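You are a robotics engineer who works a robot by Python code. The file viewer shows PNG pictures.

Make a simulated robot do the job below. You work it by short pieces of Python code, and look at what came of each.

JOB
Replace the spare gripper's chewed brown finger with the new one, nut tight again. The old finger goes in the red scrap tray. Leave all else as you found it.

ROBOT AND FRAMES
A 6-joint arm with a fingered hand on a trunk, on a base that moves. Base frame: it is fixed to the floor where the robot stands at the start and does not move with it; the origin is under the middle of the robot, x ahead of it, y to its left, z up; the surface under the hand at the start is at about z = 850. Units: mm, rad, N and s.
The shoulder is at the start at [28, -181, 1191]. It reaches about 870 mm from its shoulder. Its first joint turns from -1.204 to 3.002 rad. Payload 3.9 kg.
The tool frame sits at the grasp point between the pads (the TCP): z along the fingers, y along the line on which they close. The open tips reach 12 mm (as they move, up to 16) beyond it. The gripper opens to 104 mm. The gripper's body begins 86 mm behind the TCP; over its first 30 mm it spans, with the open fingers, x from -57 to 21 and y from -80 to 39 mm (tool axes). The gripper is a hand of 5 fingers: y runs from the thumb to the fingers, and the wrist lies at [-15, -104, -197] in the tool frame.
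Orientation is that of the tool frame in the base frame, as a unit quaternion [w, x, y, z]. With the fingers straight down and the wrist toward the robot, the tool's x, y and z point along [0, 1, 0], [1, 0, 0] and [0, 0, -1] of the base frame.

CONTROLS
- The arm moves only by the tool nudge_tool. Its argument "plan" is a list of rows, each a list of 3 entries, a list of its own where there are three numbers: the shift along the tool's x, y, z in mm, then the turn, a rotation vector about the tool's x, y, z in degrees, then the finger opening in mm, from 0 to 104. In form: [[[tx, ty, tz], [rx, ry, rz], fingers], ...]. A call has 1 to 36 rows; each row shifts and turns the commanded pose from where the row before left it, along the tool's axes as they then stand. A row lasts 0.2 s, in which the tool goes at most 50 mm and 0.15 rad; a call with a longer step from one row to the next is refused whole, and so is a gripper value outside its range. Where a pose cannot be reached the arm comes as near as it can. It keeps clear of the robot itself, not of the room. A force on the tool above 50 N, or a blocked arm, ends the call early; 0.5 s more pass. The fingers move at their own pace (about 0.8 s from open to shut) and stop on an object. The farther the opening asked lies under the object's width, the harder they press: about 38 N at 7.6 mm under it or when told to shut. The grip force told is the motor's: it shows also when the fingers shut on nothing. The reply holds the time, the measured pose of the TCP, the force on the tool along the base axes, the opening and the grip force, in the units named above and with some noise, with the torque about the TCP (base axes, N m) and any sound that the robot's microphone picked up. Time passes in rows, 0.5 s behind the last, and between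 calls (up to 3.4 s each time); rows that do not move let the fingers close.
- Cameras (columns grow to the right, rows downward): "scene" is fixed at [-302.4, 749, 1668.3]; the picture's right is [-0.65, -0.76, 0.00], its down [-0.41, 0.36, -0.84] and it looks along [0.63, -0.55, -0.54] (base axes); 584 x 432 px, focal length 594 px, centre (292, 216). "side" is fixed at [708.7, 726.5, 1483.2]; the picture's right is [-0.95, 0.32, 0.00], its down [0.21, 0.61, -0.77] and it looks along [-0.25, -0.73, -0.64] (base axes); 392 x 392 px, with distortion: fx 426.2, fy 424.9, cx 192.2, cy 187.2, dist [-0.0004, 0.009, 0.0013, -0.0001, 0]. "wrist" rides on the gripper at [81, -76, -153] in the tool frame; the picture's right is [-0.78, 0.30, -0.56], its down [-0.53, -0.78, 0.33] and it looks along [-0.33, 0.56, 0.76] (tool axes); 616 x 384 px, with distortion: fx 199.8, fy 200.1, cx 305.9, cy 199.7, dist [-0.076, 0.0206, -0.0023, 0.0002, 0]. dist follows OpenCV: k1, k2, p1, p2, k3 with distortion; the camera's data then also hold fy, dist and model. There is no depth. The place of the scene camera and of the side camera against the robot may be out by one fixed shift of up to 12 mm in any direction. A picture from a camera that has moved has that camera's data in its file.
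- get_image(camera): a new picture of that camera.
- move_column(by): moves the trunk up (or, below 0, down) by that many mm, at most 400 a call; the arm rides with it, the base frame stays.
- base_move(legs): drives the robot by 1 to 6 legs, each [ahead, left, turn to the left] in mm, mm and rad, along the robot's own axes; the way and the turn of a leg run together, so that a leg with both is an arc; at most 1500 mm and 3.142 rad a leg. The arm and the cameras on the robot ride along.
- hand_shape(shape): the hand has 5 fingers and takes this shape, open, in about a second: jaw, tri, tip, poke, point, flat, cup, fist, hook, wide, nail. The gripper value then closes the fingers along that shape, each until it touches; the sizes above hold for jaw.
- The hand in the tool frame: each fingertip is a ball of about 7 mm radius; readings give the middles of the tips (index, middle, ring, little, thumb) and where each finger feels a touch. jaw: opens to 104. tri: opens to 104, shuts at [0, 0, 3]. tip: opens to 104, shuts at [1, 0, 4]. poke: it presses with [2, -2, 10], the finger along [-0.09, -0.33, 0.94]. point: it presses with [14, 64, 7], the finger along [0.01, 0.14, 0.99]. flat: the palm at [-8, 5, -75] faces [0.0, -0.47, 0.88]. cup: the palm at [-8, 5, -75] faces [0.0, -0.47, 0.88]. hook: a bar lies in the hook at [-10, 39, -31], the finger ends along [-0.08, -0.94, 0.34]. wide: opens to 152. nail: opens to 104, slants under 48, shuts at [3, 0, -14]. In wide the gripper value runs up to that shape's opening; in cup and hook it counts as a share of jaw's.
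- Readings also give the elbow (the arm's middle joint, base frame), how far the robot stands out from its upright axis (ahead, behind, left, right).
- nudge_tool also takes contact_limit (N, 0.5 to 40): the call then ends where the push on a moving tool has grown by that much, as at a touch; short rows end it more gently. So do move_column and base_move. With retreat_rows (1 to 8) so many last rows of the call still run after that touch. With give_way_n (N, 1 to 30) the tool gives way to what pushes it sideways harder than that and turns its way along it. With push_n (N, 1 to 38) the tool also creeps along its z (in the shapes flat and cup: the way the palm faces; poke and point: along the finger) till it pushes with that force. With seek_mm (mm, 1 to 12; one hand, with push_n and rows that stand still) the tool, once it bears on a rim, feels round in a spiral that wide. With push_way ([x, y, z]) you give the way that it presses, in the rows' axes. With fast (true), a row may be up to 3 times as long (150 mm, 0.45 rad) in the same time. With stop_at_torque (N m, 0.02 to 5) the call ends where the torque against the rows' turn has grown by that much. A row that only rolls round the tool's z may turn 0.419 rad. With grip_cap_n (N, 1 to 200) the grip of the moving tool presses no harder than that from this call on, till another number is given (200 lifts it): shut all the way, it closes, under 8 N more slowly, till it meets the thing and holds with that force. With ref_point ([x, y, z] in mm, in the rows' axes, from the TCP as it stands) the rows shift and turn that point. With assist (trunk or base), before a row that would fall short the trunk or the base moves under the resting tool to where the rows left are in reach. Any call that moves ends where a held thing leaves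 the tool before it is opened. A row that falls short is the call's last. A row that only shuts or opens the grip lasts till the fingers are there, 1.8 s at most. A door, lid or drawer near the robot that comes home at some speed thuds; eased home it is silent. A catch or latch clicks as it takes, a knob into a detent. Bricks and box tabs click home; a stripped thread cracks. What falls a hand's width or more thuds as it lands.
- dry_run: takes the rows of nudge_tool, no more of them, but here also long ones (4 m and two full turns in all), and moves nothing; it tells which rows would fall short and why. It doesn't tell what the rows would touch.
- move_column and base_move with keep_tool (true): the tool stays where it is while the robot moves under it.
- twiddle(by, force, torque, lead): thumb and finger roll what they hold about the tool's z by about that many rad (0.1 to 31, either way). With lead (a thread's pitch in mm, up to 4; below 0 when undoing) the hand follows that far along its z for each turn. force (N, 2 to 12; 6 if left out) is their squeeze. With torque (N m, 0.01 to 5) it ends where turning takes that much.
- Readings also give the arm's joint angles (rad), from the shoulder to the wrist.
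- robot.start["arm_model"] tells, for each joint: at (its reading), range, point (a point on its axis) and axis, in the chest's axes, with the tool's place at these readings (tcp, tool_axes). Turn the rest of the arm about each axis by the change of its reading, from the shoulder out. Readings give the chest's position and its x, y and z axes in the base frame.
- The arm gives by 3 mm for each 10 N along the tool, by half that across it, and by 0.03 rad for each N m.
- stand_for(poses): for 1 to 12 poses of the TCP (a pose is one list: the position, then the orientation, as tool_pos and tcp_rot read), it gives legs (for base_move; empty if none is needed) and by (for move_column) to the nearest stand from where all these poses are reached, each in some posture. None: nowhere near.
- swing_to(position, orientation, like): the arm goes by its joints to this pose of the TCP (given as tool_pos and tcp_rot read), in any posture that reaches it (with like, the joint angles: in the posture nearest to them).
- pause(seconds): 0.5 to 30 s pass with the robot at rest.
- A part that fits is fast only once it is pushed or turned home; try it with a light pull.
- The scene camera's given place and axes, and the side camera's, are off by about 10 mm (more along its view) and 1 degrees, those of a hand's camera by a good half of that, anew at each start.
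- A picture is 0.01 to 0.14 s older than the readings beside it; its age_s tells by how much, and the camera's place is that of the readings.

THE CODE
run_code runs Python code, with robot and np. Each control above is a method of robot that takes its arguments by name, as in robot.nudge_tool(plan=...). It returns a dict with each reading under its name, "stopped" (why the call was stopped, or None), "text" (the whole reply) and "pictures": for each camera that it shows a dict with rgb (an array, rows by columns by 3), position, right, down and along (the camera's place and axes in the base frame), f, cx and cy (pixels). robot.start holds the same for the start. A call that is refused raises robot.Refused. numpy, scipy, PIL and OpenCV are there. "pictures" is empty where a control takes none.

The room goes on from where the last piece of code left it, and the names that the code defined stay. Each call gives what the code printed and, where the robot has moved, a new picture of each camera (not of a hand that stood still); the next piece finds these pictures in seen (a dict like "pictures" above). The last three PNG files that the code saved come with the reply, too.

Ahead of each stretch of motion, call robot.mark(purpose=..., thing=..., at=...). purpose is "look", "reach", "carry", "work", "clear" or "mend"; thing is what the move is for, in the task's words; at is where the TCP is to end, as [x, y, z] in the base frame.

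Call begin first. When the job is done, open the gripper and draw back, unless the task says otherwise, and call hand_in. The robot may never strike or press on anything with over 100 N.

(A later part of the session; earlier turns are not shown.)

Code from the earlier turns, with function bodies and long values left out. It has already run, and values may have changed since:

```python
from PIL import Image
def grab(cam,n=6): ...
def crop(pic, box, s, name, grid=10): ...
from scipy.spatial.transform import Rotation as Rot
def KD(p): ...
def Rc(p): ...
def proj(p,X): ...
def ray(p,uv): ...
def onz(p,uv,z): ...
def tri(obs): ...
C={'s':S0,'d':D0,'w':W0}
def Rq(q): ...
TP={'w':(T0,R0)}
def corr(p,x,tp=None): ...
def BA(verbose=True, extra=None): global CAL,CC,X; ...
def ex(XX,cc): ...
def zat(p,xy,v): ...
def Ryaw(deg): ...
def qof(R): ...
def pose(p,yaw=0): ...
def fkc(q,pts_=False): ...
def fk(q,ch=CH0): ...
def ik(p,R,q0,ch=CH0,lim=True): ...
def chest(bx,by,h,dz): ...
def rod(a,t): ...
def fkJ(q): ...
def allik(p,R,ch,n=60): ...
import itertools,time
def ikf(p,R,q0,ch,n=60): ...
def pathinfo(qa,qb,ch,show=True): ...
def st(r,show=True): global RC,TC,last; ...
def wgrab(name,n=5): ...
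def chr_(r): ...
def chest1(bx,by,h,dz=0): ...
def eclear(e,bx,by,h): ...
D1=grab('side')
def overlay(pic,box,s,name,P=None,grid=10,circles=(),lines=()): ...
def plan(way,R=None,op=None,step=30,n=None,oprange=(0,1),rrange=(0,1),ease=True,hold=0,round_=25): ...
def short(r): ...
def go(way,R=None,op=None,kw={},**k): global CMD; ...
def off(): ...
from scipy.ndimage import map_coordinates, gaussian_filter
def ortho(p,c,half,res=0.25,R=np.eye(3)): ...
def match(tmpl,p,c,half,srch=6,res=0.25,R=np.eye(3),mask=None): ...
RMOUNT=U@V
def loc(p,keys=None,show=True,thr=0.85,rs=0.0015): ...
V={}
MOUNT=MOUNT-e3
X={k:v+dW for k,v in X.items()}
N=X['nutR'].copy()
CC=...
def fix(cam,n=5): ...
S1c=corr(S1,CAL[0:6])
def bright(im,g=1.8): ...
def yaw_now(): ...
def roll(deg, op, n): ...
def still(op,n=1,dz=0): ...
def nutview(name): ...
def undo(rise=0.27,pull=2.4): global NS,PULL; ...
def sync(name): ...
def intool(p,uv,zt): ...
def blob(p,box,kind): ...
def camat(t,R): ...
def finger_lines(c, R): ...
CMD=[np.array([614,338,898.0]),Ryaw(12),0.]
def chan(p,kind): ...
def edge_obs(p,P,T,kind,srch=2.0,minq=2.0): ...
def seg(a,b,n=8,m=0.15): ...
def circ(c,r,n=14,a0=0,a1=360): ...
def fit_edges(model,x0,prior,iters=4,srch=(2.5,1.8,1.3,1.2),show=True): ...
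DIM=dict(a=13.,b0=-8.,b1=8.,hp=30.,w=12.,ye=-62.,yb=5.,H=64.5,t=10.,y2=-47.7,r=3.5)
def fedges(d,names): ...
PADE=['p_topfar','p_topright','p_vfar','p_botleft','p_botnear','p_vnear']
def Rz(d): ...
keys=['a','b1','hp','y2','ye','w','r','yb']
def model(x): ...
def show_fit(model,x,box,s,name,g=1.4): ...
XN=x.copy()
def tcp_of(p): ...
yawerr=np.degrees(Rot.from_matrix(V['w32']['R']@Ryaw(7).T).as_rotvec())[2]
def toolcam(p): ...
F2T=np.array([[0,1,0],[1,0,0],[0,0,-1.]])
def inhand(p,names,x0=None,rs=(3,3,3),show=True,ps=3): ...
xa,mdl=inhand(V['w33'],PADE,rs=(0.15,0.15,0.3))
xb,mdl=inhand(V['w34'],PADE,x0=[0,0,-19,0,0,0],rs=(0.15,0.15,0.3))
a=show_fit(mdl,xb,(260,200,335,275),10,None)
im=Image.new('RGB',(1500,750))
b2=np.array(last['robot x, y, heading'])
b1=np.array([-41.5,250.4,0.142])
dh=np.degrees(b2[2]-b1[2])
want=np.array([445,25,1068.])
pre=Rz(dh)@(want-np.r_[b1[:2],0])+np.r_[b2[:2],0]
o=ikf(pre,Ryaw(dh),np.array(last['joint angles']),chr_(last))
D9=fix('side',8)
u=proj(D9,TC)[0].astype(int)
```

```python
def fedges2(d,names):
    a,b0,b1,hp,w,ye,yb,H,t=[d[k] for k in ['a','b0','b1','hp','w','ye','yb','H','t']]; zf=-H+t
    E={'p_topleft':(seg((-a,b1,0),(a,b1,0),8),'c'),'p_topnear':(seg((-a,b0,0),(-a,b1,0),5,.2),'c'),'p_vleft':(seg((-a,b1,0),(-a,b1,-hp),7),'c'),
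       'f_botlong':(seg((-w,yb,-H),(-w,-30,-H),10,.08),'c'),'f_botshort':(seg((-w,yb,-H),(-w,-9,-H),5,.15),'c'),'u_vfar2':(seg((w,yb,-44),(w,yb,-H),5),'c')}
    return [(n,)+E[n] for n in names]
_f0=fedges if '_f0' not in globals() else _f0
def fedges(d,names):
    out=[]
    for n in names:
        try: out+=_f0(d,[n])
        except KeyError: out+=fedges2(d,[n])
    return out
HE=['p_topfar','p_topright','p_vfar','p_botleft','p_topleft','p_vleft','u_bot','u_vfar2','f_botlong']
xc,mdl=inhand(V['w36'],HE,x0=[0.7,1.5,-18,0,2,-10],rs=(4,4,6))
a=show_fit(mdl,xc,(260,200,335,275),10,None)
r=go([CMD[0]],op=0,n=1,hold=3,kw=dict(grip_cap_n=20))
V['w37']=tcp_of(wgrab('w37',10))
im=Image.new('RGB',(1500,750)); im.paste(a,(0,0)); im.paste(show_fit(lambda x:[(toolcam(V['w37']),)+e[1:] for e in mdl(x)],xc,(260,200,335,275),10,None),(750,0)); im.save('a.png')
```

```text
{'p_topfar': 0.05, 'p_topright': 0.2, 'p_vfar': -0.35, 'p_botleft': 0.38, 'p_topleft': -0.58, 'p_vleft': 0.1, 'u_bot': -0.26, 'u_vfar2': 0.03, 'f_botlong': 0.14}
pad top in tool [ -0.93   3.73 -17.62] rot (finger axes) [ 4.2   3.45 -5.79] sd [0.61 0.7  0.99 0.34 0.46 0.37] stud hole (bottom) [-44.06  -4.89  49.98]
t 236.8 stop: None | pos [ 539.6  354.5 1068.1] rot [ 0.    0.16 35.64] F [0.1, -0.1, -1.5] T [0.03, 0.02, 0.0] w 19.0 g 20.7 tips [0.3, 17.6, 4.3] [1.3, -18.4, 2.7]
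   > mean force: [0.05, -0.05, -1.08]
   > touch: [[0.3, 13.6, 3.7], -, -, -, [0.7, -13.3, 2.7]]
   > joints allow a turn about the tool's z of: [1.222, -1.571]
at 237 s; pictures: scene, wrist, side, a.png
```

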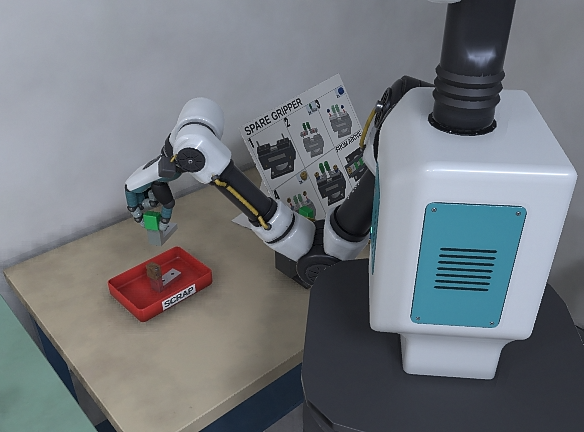

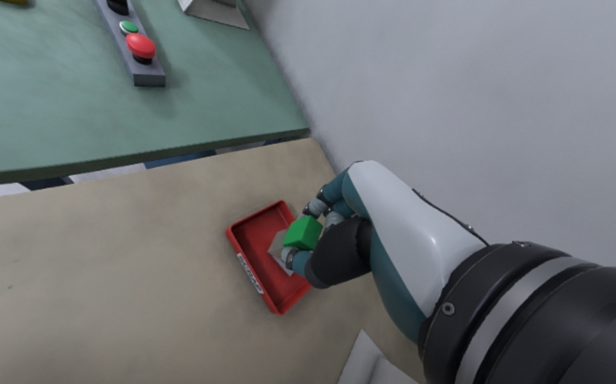

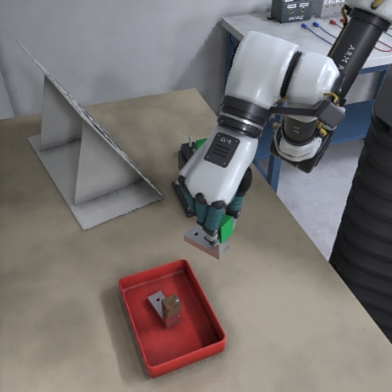

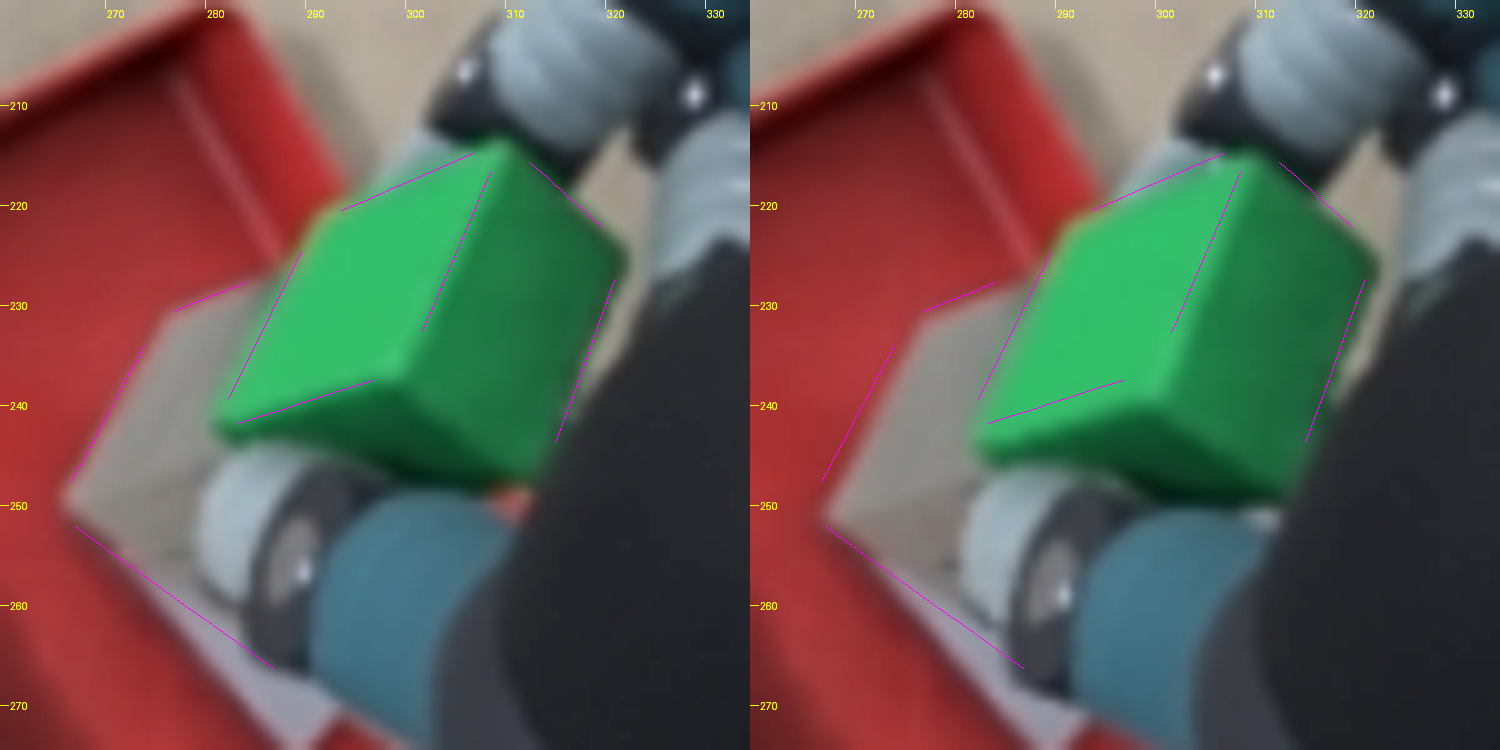

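```python
D10=fix('side',10); S10=fix('scene',10)
def shifted(p,du):
    q=dict(p); q['cx']=p['cx']+du[0]; q['cy']=p['cy']+du[1]; return q
def E_(a,b,n=8,k='c',m=.12): return seg(a,b,n,m),k
def joint(pw,wn,others,x0,show=True,rs=(5,5,6)):
    """others: list of (camera, function(DIM)->dict of edges in finger axes)"""
    q=toolcam(pw); Rt,tt=pw['R'],pw['tcp']
    def model(x):
        R=F2T@Rot.from_rotvec(np.radians(x[3:6])).as_matrix()
        out=[(q,x[:3]+P@R.T,T@R.T,k,n) for n,(P,T),k in fedges(DIM,wn)]
        for i,(cam,ed) in enumerate(others):
            c=shifted(cam,x[6+2*i:8+2*i])
            out+=[(c,tt+(x[:3]+P@R.T)@Rt.T,T@(Rt@R).T,k,n) for n,((P,T),k) in ed.items()]
        return out
    x0=np.r_[x0,np.zeros(6+2*len(others)-len(x0))]
    x,sd,O=fit_edges(model,x0,lambda x:np.r_[(x[:3]-x0[:3])/np.array([3,3,1.0]),(x[3:6]-x0[3:6])/np.array(rs),(x[6:]-x0[6:])/2],show=show)
    R=F2T@Rot.from_rotvec(np.radians(x[3:6])).as_matrix()
    print('pad top',x[:3],'rot',x[3:6],'px',x[6:],'sd',sd[:6],'stud hole',x[:3]+R@[0,DIM['y2'],-DIM['H']])
    return x,model
def show_cam(model,x,pref,box,s,g=1.3):
    E=[e for e in model(x) if e[4].startswith(pref)]
    return bright(overlay(E[0][0],box,s,None,lines=[P for _,P,_,_,_ in E]),g)
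a_,b0_,b1_,hp_,w_,ye_,yb_,H_,t_=[DIM[k] for k in ['a','b0','b1','hp','w','ye','yb','H','t']]; zf_=-H_+t_
sideE={'D_bot':E_((w_,yb_,-H_),(w_,ye_,-H_),16),'D_top':E_((w_,-12,zf_),(w_,ye_,zf_),12),'D_end':E_((w_,ye_,zf_),(-w_,ye_,zf_),7),'D_endv':E_((w_,ye_,zf_),(w_,ye_,-H_),3,m=.3),
       'D_uv':E_((w_,yb_,-36),(w_,yb_,-H_),7),'D_hole':(circ((0,DIM['y2'],zf_),3.1,10),'c'),'D_pv':E_((-a_,b1_,-16),(-a_,b1_,-hp_),3,'g'),'D_pb':E_((-a_,b1_,-hp_),(a_,b1_,-hp_),7,'g')}
WN=['p_topfar','p_topright','p_vfar','p_botleft','u_bot','u_vfar2']
xd,mdl=joint(V['w37'],WN,[(D10,sideE)],[-0.9,2.5,-17.8,4,3,-2])
im=Image.new('RGB',(1500,750)); im.paste(show_cam(mdl,xd,('p_','u_','f_'),(260,200,335,275),10),(0,0)); im.paste(show_cam(mdl,xd,'D_',(180,205,242,267),12),(750,0)); im.save('a.png')
im=Image.new('RGB',(1500,750)); im.paste(bright(crop(V['w28'],(260,200,335,275),10,None,5)),(0,0)); im.paste(bright(crop(V['w30'],(260,200,335,275),10,None,5),1.4),(750,0)); im.save('b.png')
```

```text
{'p_topfar': 0.08, 'p_topright': -0.05, 'p_vfar': -0.16, 'p_botleft': 0.15, 'u_bot': -0.09, 'u_vfar2': 0.1, 'D_bot': 0.21, 'D_top': -0.16, 'D_end': -0.03, 'D_endv': 0.38, 'D_uv': -0.1, 'D_hole': 0.19, 'D_pv': 0.24, 'D_pb': -0.14}
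pad top [ -0.87   2.3  -18.23] rot [ 2.8   1.9  -4.56] px [0.75 0.13] sd [0.32 0.4  0.56 0.14 0.32 0.22] stud hole [-45.84  -3.6   48.45]
at 237 s; pictures: a.png, b.png
```

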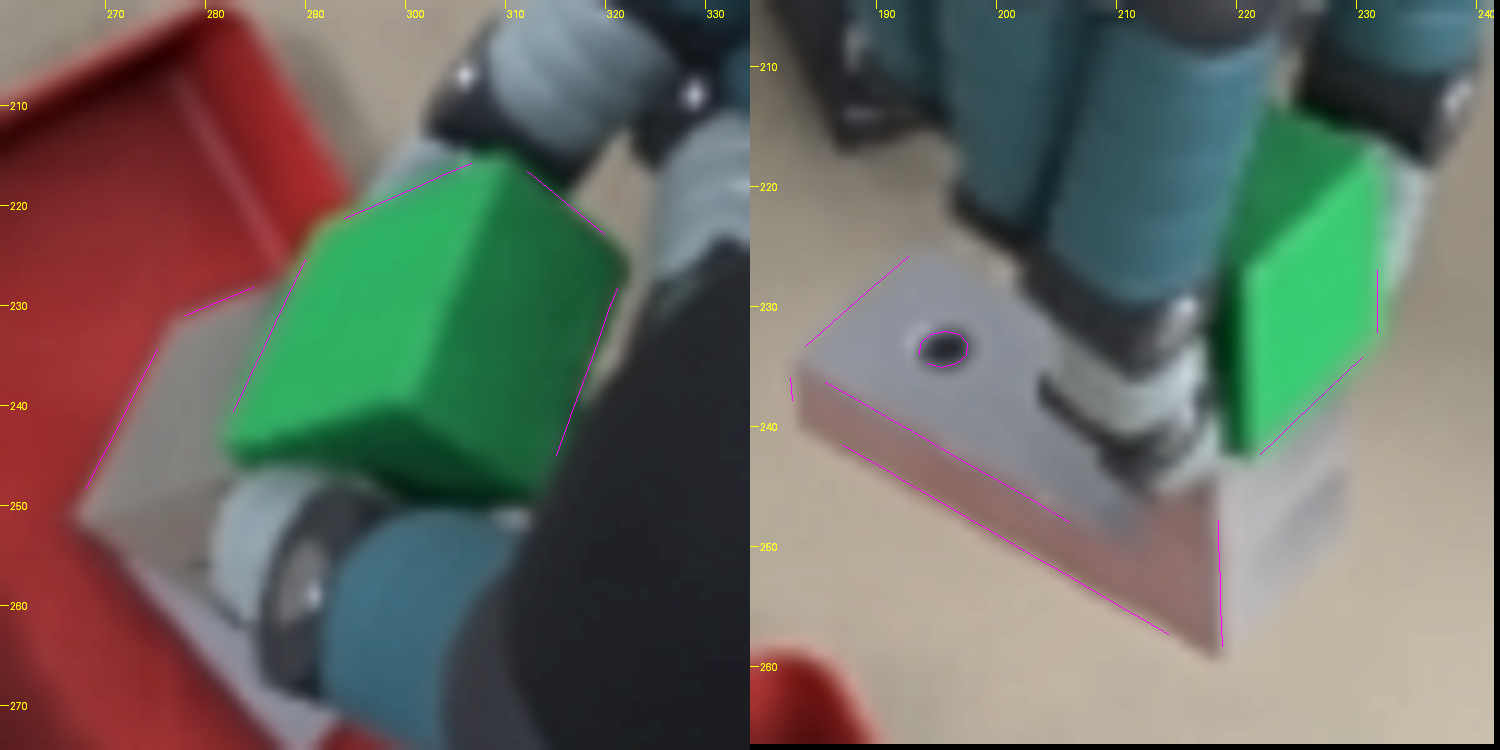

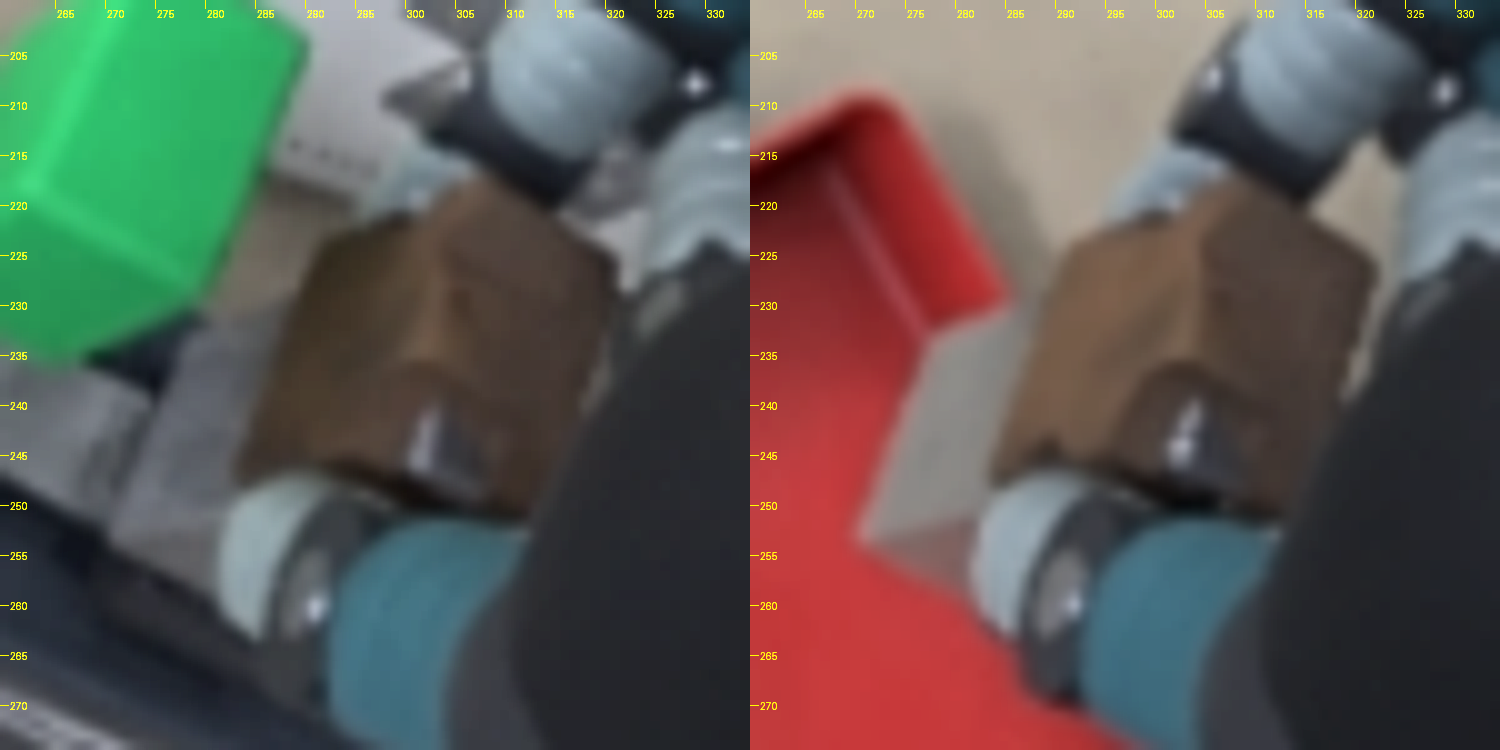

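```python
r=st(robot.base_move(legs=[[-52.5,23.3,float(0.142-b2[2])]]),False); short(r); print(r['robot x, y, heading'],r['elbow'],r['joint angles'])
V['w38']=loc(wgrab('w38',10)); D11=fix('side',10); S11=fix('scene',10)
bright(crop(V['w38'],(170,180,335,305),8,None),1.6).save('a.png')
im=Image.new('RGB',(1500,900)); im.paste(bright(crop(S11,(295,160,355,232),12.5,None),1.3),(0,0)); im.paste(bright(crop(D11,(172,92,232,164),12.5,None),1.3),(750,0)); im.save('b.png')
```

```text
t 239.2 stop: None | pos [ 443.3   28.  1067.6] rot [ 0.    0.32 -0.32] F [0.2, -0.8, -0.5] T [0.0, -0.01, -0.01] w 20.9 g 20.1 tips [4.2, 17.5, 5.0] [3.0, -18.3, 2.3]
   > touch: [[4.1, 12.6, 4.1], -, -, -, [3.3, -13.9, 3.3]]
[-43.3, 251.4, 0.136] [130.3, 10.8, 1038.4] [0.298, 0.25, 0.0, 2.203, 0.155, -1.855, 0.239]
vis tcp [ 443.47   28.13 1067.73] rot [-0.19  0.24 -0.16] corr [ 0.25  0.27 -1.31] ['boltFL', 'boltFR', 'pinL'] res 0.11
at 239 s; pictures: scene, wrist, side, a.png, b.png
```

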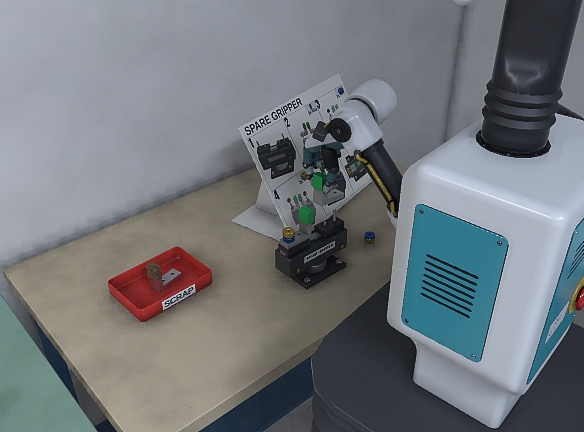

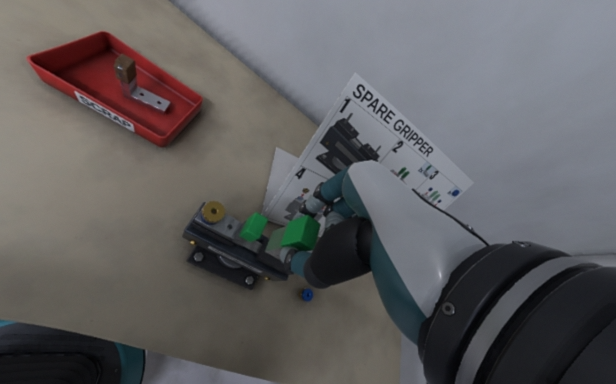

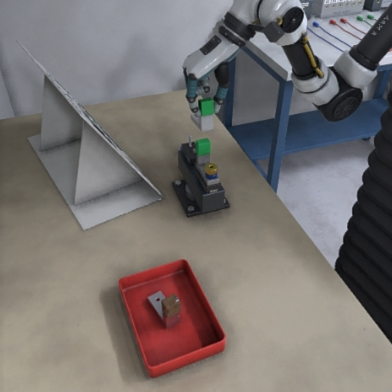

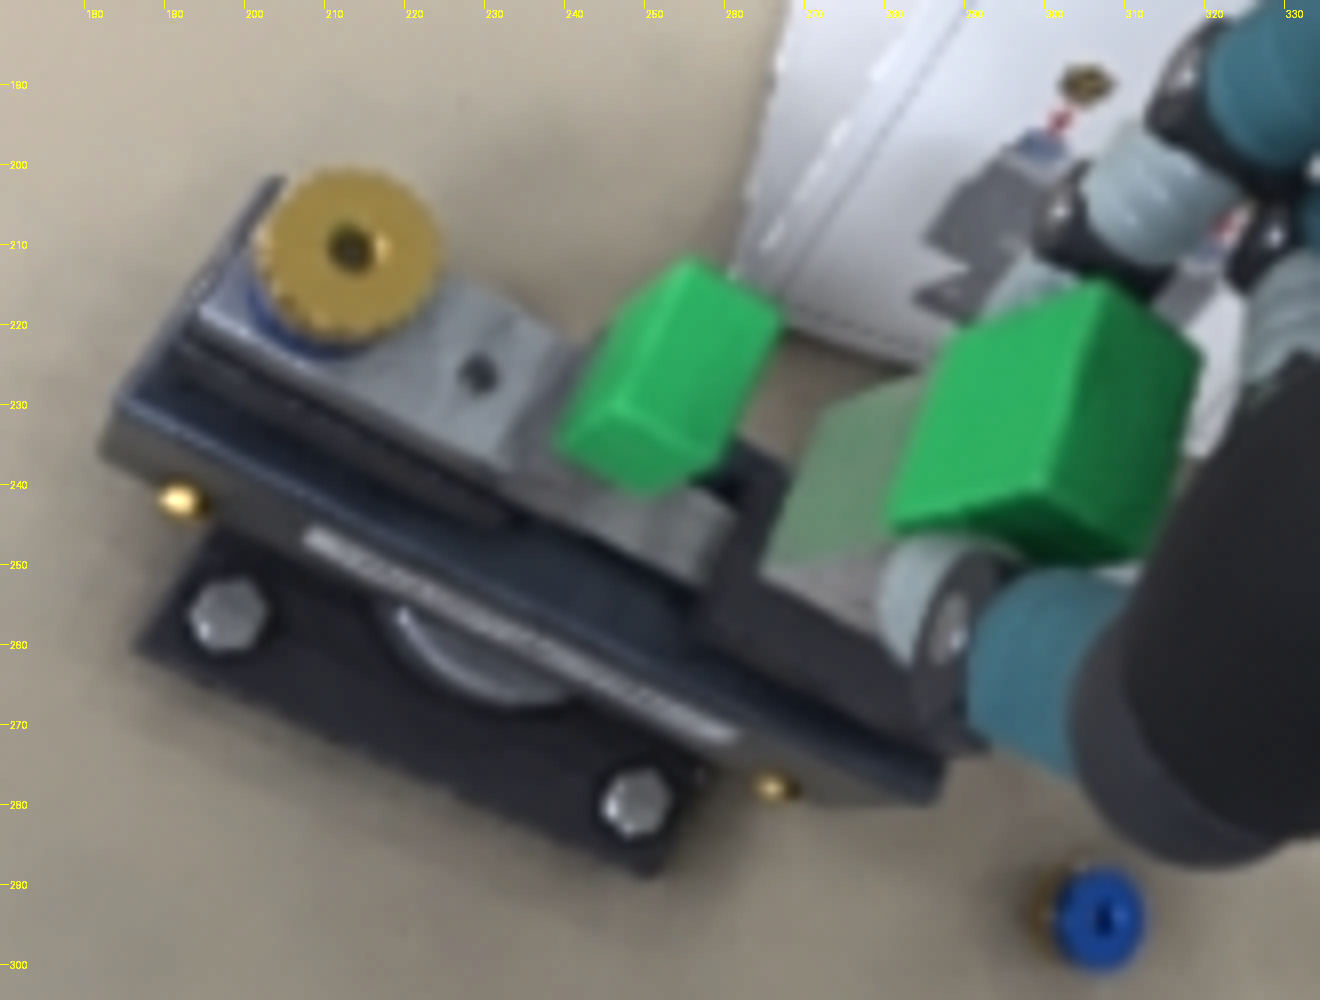

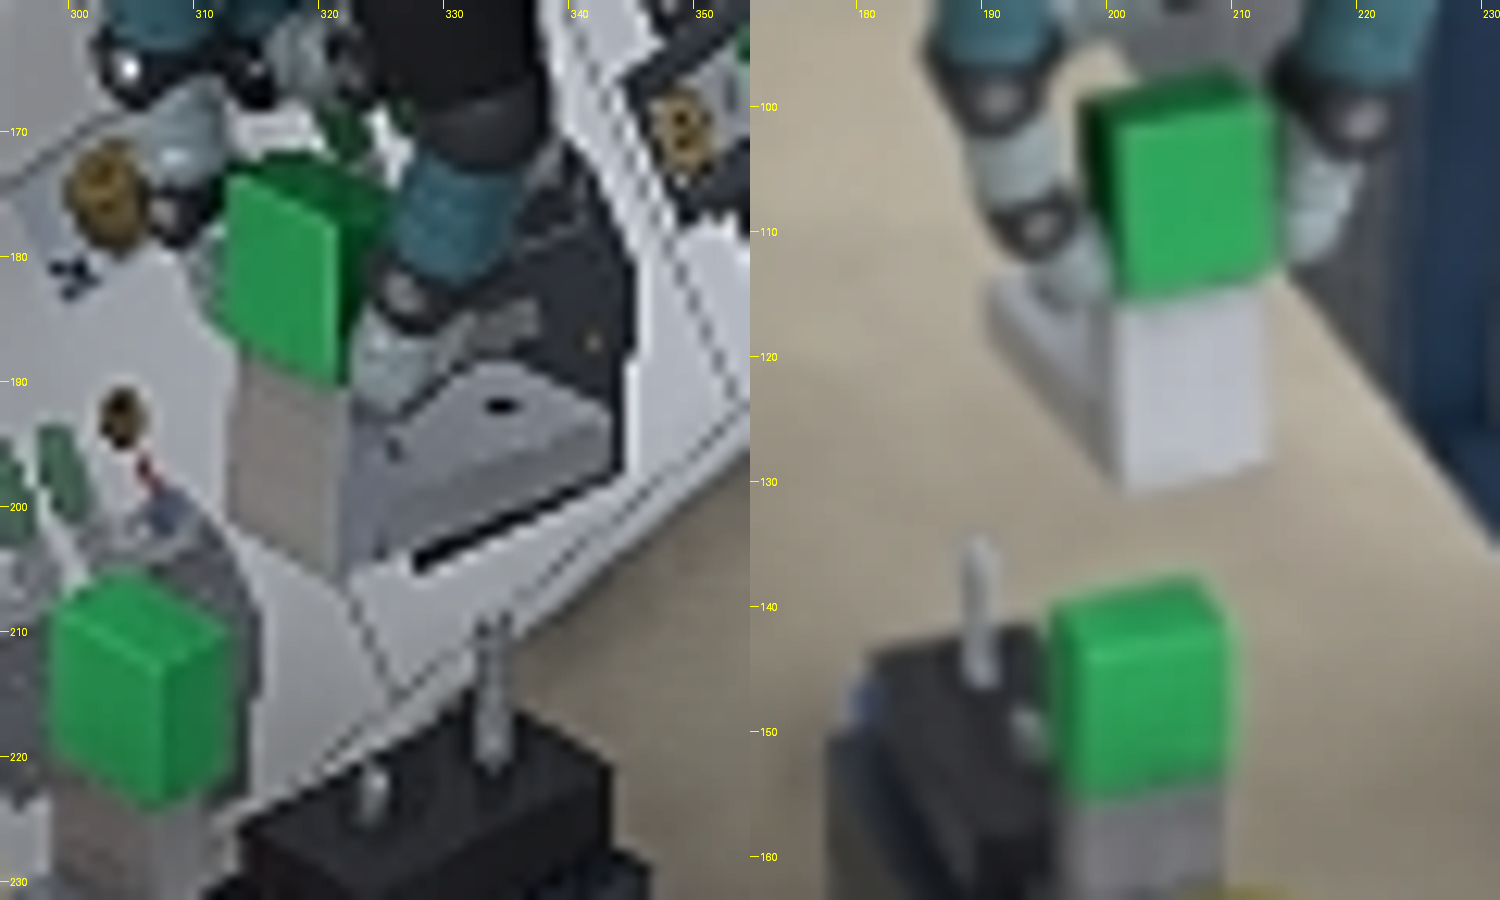

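```python
def chan(p,kind):
    key='_ch'+kind
    cache=CHC.setdefault(id(p['rgb']),{'keep':p['rgb']})
    if key not in cache:
        from scipy.ndimage import spline_filter
        im=p['rgb'].astype(np.float64)
        I={'g':(im[...,1]-(im[...,0]+im[...,2])/2)[...,None],'y':((im[...,0]+im[...,1])/2-im[...,2])[...,None],'c':im}[kind]
        cache[key]=[spline_filter(I[...,k],3,mode='nearest') for k in range(I.shape[2])]
    return cache[key]
CHC={}
def proj(p,Xs):
    Y=(np.atleast_2d(np.array(Xs,float))-p['position'])@np.array([p['right'],p['down'],p['along']],float).T
    x=Y[:,0]/Y[:,2];y=Y[:,1]/Y[:,2];r2=x*x+y*y;k1,k2,p1,p2,k3=p.get('dist',np.zeros(5));f=1+r2*(k1+r2*(k2+r2*k3))
    return np.c_[p['f']*(x*f+2*p1*x*y+p2*(r2+2*x*x))+p['cx'],p.get('fy',p['f'])*(y*f+p1*(r2+2*y*y)+2*p2*x*y)+p['cy']]
def edge_obs(p,P,T,kind,srch=2.0,minq=3.0):
    u=proj(p,P); t=proj(p,P+0.5*T)-u; t/=np.linalg.norm(t,axis=1)[:,None]; n=np.c_[-t[:,1],t[:,0]]
    s=np.arange(-srch-0.6,srch+0.61,0.05); I=chan(p,kind); pr=0
    for a in (-0.7,0,0.7):
        q=u[:,None,:]+s[None,:,None]*n[:,None,:]+a*t[:,None,:]
        pr=pr+np.stack([map_coordinates(c,[q[...,1],q[...,0]],order=3,mode='nearest',prefilter=False) for c in I],-1)/3
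    g=np.linalg.norm(pr[:,24:]-pr[:,:-24],axis=2)/1.2; ss=s[12:-12]
    j=g.argmax(1); ok=(j>0)&(j<len(ss)-1)&(g.max(1)>minq)
    return u+ss[j][:,None]*n,n,g.max(1),ok
def box_sil(cam,c,R,lo,hi,rr,n=6,m=0.18,fixed=None):
    """silhouette edges of a box with rounded edges; returns {name:(P,T)}"""
    lo=np.array(lo,float);hi=np.array(hi,float);o=R.T@(cam['position']-c);out={}
    for ax in range(3):
        i,j=[k for k in range(3) if k!=ax]
        for si in(-1,1):
            for sj in(-1,1):
                nm='xyz'[ax]+'-+'[si>0]+'-+'[sj>0]
                e=np.zeros(3);e[i]=hi[i] if si>0 else lo[i];e[j]=hi[j] if sj>0 else lo[j]
                vi=(o[i]-e[i])*si;vj=(o[j]-e[j])*sj
                if fixed is None:
                    if vi*vj>=0: continue
                elif nm not in fixed: continue
                nn=np.zeros(3);nn[i]=si*abs(vj);nn[j]=sj*abs(vi);nn/=np.linalg.norm(nn)
                e[i]-=si*rr;e[j]-=sj*rr;e+=rr*nn;a=e.copy();b=e.copy();a[ax]=lo[ax];b[ax]=hi[ax]
                P,T=seg(a,b,n,m);out[nm]=(c+P@R.T,T@R.T)
    return out
def cyl_sides(cam,xy,r,z0,z1,n=5):
    d=cam['position'][:2]-xy;d/=np.linalg.norm(d);t=np.array([-d[1],d[0]])
    return [seg(np.r_[xy+s*r*t,z0],np.r_[xy+s*r*t,z1],n,0) for s in(-1,1)]
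def far_arc(cam,c,r,n=12,near=False,span=75):
    d=cam['position'][:2]-c[:2];a=np.degrees(np.arctan2(d[1],d[0]))+(0 if near else 180);return circ(c,r,n,a-span,a+span)
VIEWS=['w','w2','w3','w5','w7','w9','w10','w19','w20','w21','w26','w27','w28','w29','w38']
FIXC={'s1':S1c,'d1':corr(D1,CAL[6:12]),'s11':S11,'d11':D11}
BASEC={k:corr(C[k],CAL[12:18],TP[k]) for k in VIEWS}
PN_=['Lx','Ly','Lz','Lyaw','a','b','hp','rr','nLx','nLy','nz','nr','Sx','Sy','sr','px','py','fz','pr']
P0_=np.array([X['greenTop'][0],X['greenTop'][1],1009.9,0.3,13,8.5,29.5,1.2,X['nutL'][0],X['nutL'][1],979.2,12.2,N[0],N[1],3,X['pinL'][0],X['pinL'][1],955.5,3.1])
SIL={}
def fix_edges(cam,g,name,what):
    out=[]
    c=np.array([g['Lx'],g['Ly'],g['Lz']]);R=Rz(g['Lyaw'])
    sil=box_sil(cam,c,R,[-g['a'],-g['b'],-g['hp']],[g['a'],g['b'],0],g['rr'],fixed=SIL.get(name)); SIL.setdefault(name,list(sil))
    out+=[(cam,P,T,'g',name+':L'+k) for k,(P,T) in sil.items()]
    out.append((cam,*far_arc(cam,np.array([g['nLx'],g['nLy'],g['nz']]),g['nr'],14),'y',name+':nutL'))
    if 'R' in what: out.append((cam,*far_arc(cam,np.array([g['Sx'],g['Sy'],g['nz']]),g['nr'],12),'y',name+':nutR'))
    if 'p' in what: out.append((cam,*circ([g['px'],g['py'],g['fz']],g['pr'],10),'c',name+':pinL'))
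    if 's' in what: out+=[(cam,P,T,'c',name+':stud') for P,T in cyl_sides(cam,np.array([g['Sx'],g['Sy']]),g['sr'],948,958)]
    return out
WHAT={'w':'R','w2':'Rp','w3':'Rp','w5':'p','w7':'p','w9':'','w10':'p','w19':'p','w20':'p','w21':'p','w26':'p','w27':'p','w28':'p','w29':'p','w38':'p','s1':'R','d1':'','s11':'s','d11':'s'}
init={k:(V[k] if k in V else BASEC[k]) for k in VIEWS}
ng=len(P0_)
def cams_of(x):
    cs={}
    for i,k in enumerate(VIEWS):
        d=x[ng+10+6*i:ng+16+6*i]; cs[k]=corr(corr(BASEC[k],np.r_[x[ng:ng+3],np.radians(x[ng+3:ng+6])],TP[k]),np.r_[d[:3],np.radians(d[3:])])
    for k,c in FIXC.items(): cs[k]=shifted(c,x[ng+6:ng+8] if k[0]=='s' else x[ng+8:ng+10])
    return cs
def model(x):
    g=dict(zip(PN_,x)); cs=cams_of(x); return sum([fix_edges(cs[k],g,k,WHAT[k]) for k in cs],[])
x0=np.r_[P0_,np.zeros(10),np.concatenate([np.r_[init[k]['position']-BASEC[k]['position'],0,0,0]*np.array([1,1,0.3,1,1,1]) for k in VIEWS])]
sg=np.r_[[3,3,3,1,1,1,2,0.7,3,3,3,1,3,3,0.5,3,3,2,0.5],[1,1,1,.3,.3,.3],[1,1,1,1],np.tile([0.7,0.7,0.7,.07,.07,.07],len(VIEWS))]
mu=np.r_[P0_,np.zeros(len(x0)-ng)]
t=time.time(); xf,sd,O=fit_edges(model,x0,lambda x:(x-mu)/sg,iters=3,srch=(2.0,1.4,1.2),show=False); print(time.time()-t)
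G=dict(zip(PN_,xf)); print({k:(round(float(v),2),round(float(s),2)) for (k,v),s in zip(G.items(),sd)}); print(xf[ng:ng+10]); print(xf[ng+10:].reshape(-1,6))
res={}
for (p,P,T,k,nm),o in zip(model(xf),O):
    d=((proj(p,P)-o[0])*o[1]).sum(1)[o[3]]
    res.setdefault(nm.split(':')[0],[]).append((nm.split(':')[1],round(float(np.median(d)),1) if len(d) else None))
for k in res: print(k,res[k])
```

```text
147.97701740264893
{'Lx': (457.34, 0.58), 'Ly': (54.52, 0.62), 'Lz': (1009.55, 0.87), 'Lyaw': (0.45, 0.15), 'a': (13.35, 0.05), 'b': (8.78, 0.03), 'hp': (29.49, 0.14), 'rr': (1.76, 0.13), 'nLx': (457.27, 0.59), 'nLy': (102.53, 0.62), 'nz': (977.72, 0.89), 'nr': (12.51, 0.05), 'Sx': (457.57, 0.61), 'Sy': (-29.29, 0.69), 'sr': (2.92, 0.17), 'px': (457.19, 0.6), 'py': (74.59, 0.63), 'fz': (955.23, 0.92), 'pr': (3.21, 0.02)}
[-0.24 -0.22  0.58 -0.04  0.13  0.15 -0.02 -0.2   0.35 -0.24]
[[ 0.03  0.45 -0.43 -0.06 -0.04 -0.05]
 [ 0.07 -0.21 -0.47  0.07  0.01 -0.04]
 [ 0.04  0.06  0.71  0.02  0.01  0.04]
 [-0.64 -0.78  0.67 -0.03  0.04  0.03]
 [ 0.98 -0.27  0.4  -0.02 -0.03 -0.01]
 [-0.54 -0.4   1.12 -0.05  0.01  0.03]
 [-1.29  0.3  -0.7   0.04 -0.03 -0.04]
 [ 0.32  0.38  0.41  0.04  0.    0.01]
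 [-0.35  0.71  0.    0.01  0.01  0.01]
 [-0.9  -0.14  0.41 -0.03  0.02  0.03]
 [ 0.54  0.25  0.17  0.01 -0.04  0.01]
 [ 0.65 -0.11 -0.94 -0.01 -0.02  0.01]
 [ 0.85 -0.11 -1.09 -0.03 -0.01  0.02]
 [-0.08 -0.46 -0.7  -0.01  0.   -0.02]
 [ 0.01  0.24 -0.16  0.02 -0.02 -0.03]]
w [('Lx--', -0.3), ('Lx++', 0.2), ('Ly--', 0.2), ('Ly++', 0.1), ('Lz-+', -0.3), ('Lz+-', -0.1), ('nutL', -0.0), ('nutR', 0.0)]
w2 [('Lx-+', -0.0), ('Lx++', 0.1), ('Ly--', 0.0), ('Ly++', -0.0), ('Lz--', 0.0), ('Lz-+', 0.1), ('nutL', 0.0), ('nutR', -0.1), ('pinL', 0.1)]
w3 [('Lx-+', 0.1), ('Lx++', -0.1), ('Ly--', -0.0), ('Ly++', 0.0), ('Lz--', -0.0), ('Lz-+', 0.0), ('nutL', -0.0), ('nutR', -0.1), ('pinL', -0.0)]
w5 [('Lx-+', 0.1), ('Lx++', -0.1), ('Ly--', 0.1), ('Ly++', 0.1), ('Lz--', -0.0), ('Lz-+', -0.1), ('nutL', -0.0), ('pinL', -0.0)]
w7 [('Lx-+', 0.1), ('Lx++', -0.1), ('Ly--', -0.0), ('Ly++', -0.0), ('Lz--', -0.1), ('Lz-+', 0.0), ('nutL', -0.0), ('pinL', 0.1)]
w9 [('Lx--', -0.0), ('Lx++', -0.1), ('Ly--', 0.1), ('Ly++', 0.0), ('Lz-+', -0.3), ('Lz+-', 0.3), ('nutL', -0.0)]
w10 [('Lx-+', -0.2), ('Lx+-', 0.0), ('Ly-+', 0.1), ('Ly++', -0.2), ('Lz-+', -0.1), ('Lz++', 0.1), ('nutL', 0.1), ('pinL', -0.2)]
w19 [('Lx-+', 0.2), ('Lx++', -0.0), ('Ly--', 0.1), ('Ly++', -0.0), ('Lz--', -0.1), ('Lz-+', 0.0), ('nutL', -0.0), ('pinL', -0.0)]
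w20 [('Lx--', -0.0), ('Lx++', -0.0), ('Ly--', 0.0), ('Ly++', -0.0), ('Lz-+', -0.0), ('Lz+-', 0.2), ('nutL', -0.0), ('pinL', 0.0)]
w21 [('Lx-+', 0.1), ('Lx++', -0.1), ('Ly--', -0.0), ('Ly++', 0.1), ('Lz--', -0.1), ('Lz-+', 0.0), ('nutL', -0.0), ('pinL', -0.0)]
w26 [('Lx-+', 0.0), ('Lx+-', 0.0), ('Ly--', -0.0), ('Ly++', -0.1), ('Lz--', -0.0), ('Lz++', -0.0), ('nutL', 0.0), ('pinL', 0.0)]
w27 [('Lx-+', 0.0), ('Lx+-', 0.1), ('Ly--', -0.1), ('Ly++', 0.0), ('Lz--', -0.1), ('Lz++', -0.0), ('nutL', -0.0), ('pinL', -0.0)]
w28 [('Lx-+', 0.0), ('Lx+-', 0.1), ('Ly--', -0.0), ('Ly++', -0.0), ('Lz--', -0.1), ('Lz++', -0.1), ('nutL', -0.0), ('pinL', 0.0)]
w29 [('Lx-+', -0.1), ('Lx+-', 0.1), ('Ly--', 0.0), ('Ly++', -0.1), ('Lz--', -0.0), ('Lz++', 0.0), ('nutL', 0.1), ('pinL', 0.0)]
w38 [('Lx-+', -0.0), ('Lx+-', -0.1), ('Ly--', -0.0), ('Ly++', -0.1), ('Lz--', 0.0), ('Lz++', 0.1), ('nutL', 0.1), ('pinL', 0.1)]
s1 [('Lx-+', -0.1), ('Lx+-', 0.0), ('Ly--', -0.1), ('Ly++', 0.1), ('Lz--', 0.1), ('Lz++', 0.1), ('nutL', 0.1), ('nutR', -0.1)]
d1 [('Lx-+', -0.2), ('Lx+-', -0.2), ('Ly-+', -0.3), ('Ly+-', 0.1), ('Lz-+', 0.1), ('Lz+-', -0.2), ('nutL', 0.1)]
s11 [('Lx-+', -0.1), ('Lx+-', -0.1), ('Ly--', -0.1), ('Ly++', 0.0), ('Lz--', 0.1), ('Lz++', 0.1), ('nutL', 0.1), ('stud', -0.1), ('stud', -0.2)]
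d11 [('Lx-+', 0.0), ('Lx+-', -0.2), ('Ly-+', -0.4), ('Ly+-', 0.1), ('Lz-+', -0.0), ('Lz+-', -0.1), ('nutL', 0.1), ('stud', -0.1), ('stud', -0.2)]
at 239 s; pictures: none, as the robot has not moved
```

```python
CALW=xf[ng:ng+6].copy(); DS=xf[ng+6:ng+8].copy(); DD=xf[ng+8:ng+10].copy()
MOUNT0=MOUNT.copy(); RMOUNT0=RMOUNT.copy()
MOUNT=MOUNT0+CALW[:3]; RMOUNT=Rot.from_rotvec(np.radians(CALW[3:])).as_matrix()@RMOUNT0
STUD=np.array([G['Sx'],G['Sy']]); FYAW=0.13; SEAT=np.r_[STUD+Rz(FYAW)[:2,1]*48.0,G['Lz']]
def wcam(name): return corr(corr(C[name],CAL[12:18],TP[name]),np.r_[CALW[:3],np.radians(CALW[3:])],TP[name])
def loc2(name,show=True):
    base=wcam(name); SIL.pop('_',None)
    try: x0=np.r_[(loc(CC[name],show=False)['position']-base['position'])*[1,1,0.3],0,0,0]
    except Exception: x0=np.zeros(6)
    def model(x): return fix_edges(corr(base,np.r_[x[:3],np.radians(x[3:])]),G,'_','p')
    x,sd,O=fit_edges(model,x0,lambda x:x/np.array([1,1,1,.08,.08,.08]),iters=3,srch=(2,1.4,1.2),show=False)
    q=tcp_of(corr(base,np.r_[x[:3],np.radians(x[3:])])); V[name]=q
    if show: print('tcp',q['tcp'],'rot',np.degrees(Rot.from_matrix(q['R']@Ryaw(0).T).as_rotvec()),'corr',x,'sd',sd[:3])
    return q
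FD=dict(w=12.8,yb=4.6,H=64.3,ye=-62.2,zf=-54.3)
def finger_edges(cams,c,R,d,skip=()):
    w,yb,H,ye,zf=[d[k] for k in ['w','yb','H','ye','zf']]; out=[]
    M={'ubot':seg((-w,yb,-H),(w,yb,-H),7),'uvfar':seg((w,yb,-44),(w,yb,-H),5),'uvfarL':seg((w,yb,-36),(w,yb,-H),6),'uvnear':seg((-w,yb,-33),(-w,yb,-H),6),
       'fnear_s':seg((-w,yb,-H),(-w,-9,-H),5),'fnear':seg((-w,yb,-H),(-w,ye,-H),12,.06),'ffar':seg((w,yb,-H),(w,ye,-H),12,.06),'hole':circ((0,-48,zf),3.2,10),
       'endtop':seg((-w,ye,zf),(w,ye,zf),5),'endvfar':seg((w,ye,zf),(w,ye,-H),3,.3),'topfar':seg((w,-42,zf),(w,ye,zf),5),'endvnear':seg((-w,ye,zf),(-w,ye,-H),3,.3)}
    USE={'W':(['x-+','x+-','y++','z++'],['ubot','uvfar','fnear_s']),'S':(['x+-','z++','y++'],['ubot','uvfarL','fnear','hole','endtop','topfar']),'D':(['x-+','x+-','y-+','z-+','z+-'],['ubot','uvnear','ffar','endvfar'])}
    for cn,cam in cams.items():
        sil=box_sil(cam,c,R,[-G['a'],-G['b'],-G['hp']],[G['a'],G['b'],0],G['rr'],fixed=USE[cn][0])
        out+=[(cam,P,T,'g',cn+':'+k) for k,(P,T) in sil.items() if cn+':'+k not in skip]
        out+=[(cam,c+M[k][0]@R.T,M[k][1]@R.T,'c',cn+':'+k) for k in USE[cn][1] if cn+':'+k not in skip]
    return out
def measure(name,S,D,xin,skip=(),free=False,pic='a.png',srch=(2.2,1.6,1.2,1.0)):
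    """xin: guess of the finger in the tool frame; returns the same, refined, and the world pose"""
    W=loc2(name); cams={'W':W,'S':shifted(S,DS),'D':shifted(D,DD)}; fk_=list(FD)
    def world(x): return W['tcp']+W['R']@x[:3],W['R']@F2T@Rot.from_rotvec(np.radians(x[3:6])).as_matrix()
    def model(x):
        d=dict(zip(fk_,x[6:11])); cs=dict(cams); cs['S']=shifted(cams['S'],x[11:13]); cs['D']=shifted(cams['D'],x[13:15])
        return finger_edges(cs,*world(x),d,skip)
    x0=np.r_[xin,[FD[k] for k in fk_],0,0,0,0]
    x,sd,O=fit_edges(model,x0,lambda x:(x-x0)/np.r_[3,3,2,4,4,5,[0.7 if free else 0.1]*5,[0.2]*4],srch=srch,show=True)
    c,R=world(x); h=c+R@[0,-48,-x[8]]; pin=c+R@[0,-20,-x[8]]
    print('in tool',x[:6],'sd',sd[:6],'dims',x[6:11],'px',x[11:])
    print('world rot',np.degrees(Rot.from_matrix(R).as_rotvec()),'stud hole - stud',h[:2]-STUD,'z',round(h[2],1),'pin hole - pin',pin[:2]-(STUD+Rz(FYAW)[:2,1]*28))
    if pic:
        im=Image.new('RGB',(1500,1400)); us=proj(cams['S'],c)[0].astype(int); ud=proj(cams['D'],c)[0].astype(int)
        im.paste(show_cam(model,x,'W:',(255,200,330,270),10,1.6),(0,0)); im.paste(show_cam(model,x,'S:',(us[0]-18,us[1]-10,us[0]+32,us[1]+37),15),(750,0)); im.paste(show_cam(model,x,'D:',(ud[0]-28,ud[1]-8,ud[0]+22,ud[1]+39),15),(0,700)); im.save(pic)
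    return x,c,R,W
x,c,R,W=measure('w38',S11,D11,[1.8,1.8,-18,3,2,-1],free=True)
```

```text
tcp [ 443.24   28.13 1068.84] rot [-0.18  0.22 -0.19] corr [ 0.01  0.27 -0.2   0.02 -0.03 -0.05] sd [0.39 0.37 0.48]
{'W:x-+': 0.03, 'W:x+-': -0.06, 'W:y++': -0.01, 'W:z++': 0.01, 'W:ubot': 0.03, 'W:uvfar': 0.03, 'W:fnear_s': -0.01, 'S:x+-': -0.2, 'S:y++': 0.04, 'S:z++': 0.08, 'S:ubot': -0.01, 'S:uvfarL': -0.07, 'S:fnear': -0.34, 'S:hole': 0.11, 'S:endtop': 0.03, 'S:topfar': -0.13, 'D:x-+': 0.3, 'D:x+-': -0.14, 'D:y-+': -0.1, 'D:z-+': -0.28, 'D:z+-': None, 'D:ubot': -0.13, 'D:uvnear': -0.13, 'D:ffar': -0.02, 'D:endvfar': -0.13}
in tool [  0.13   1.18 -17.62   6.05   1.39   1.14] sd [0.24 0.26 0.36 0.36 0.21 0.31] dims [ 12.85   3.75  64.97 -62.23 -53.22] px [ 0.1  -0.09 -0.1  -0.06]
world rot [5.88 1.6  0.93] stud hole - stud [-14.25  16.5 ] z 1016.9 pin hole - pin [-14.6   16.35]
at 239 s; pictures: a.png
```

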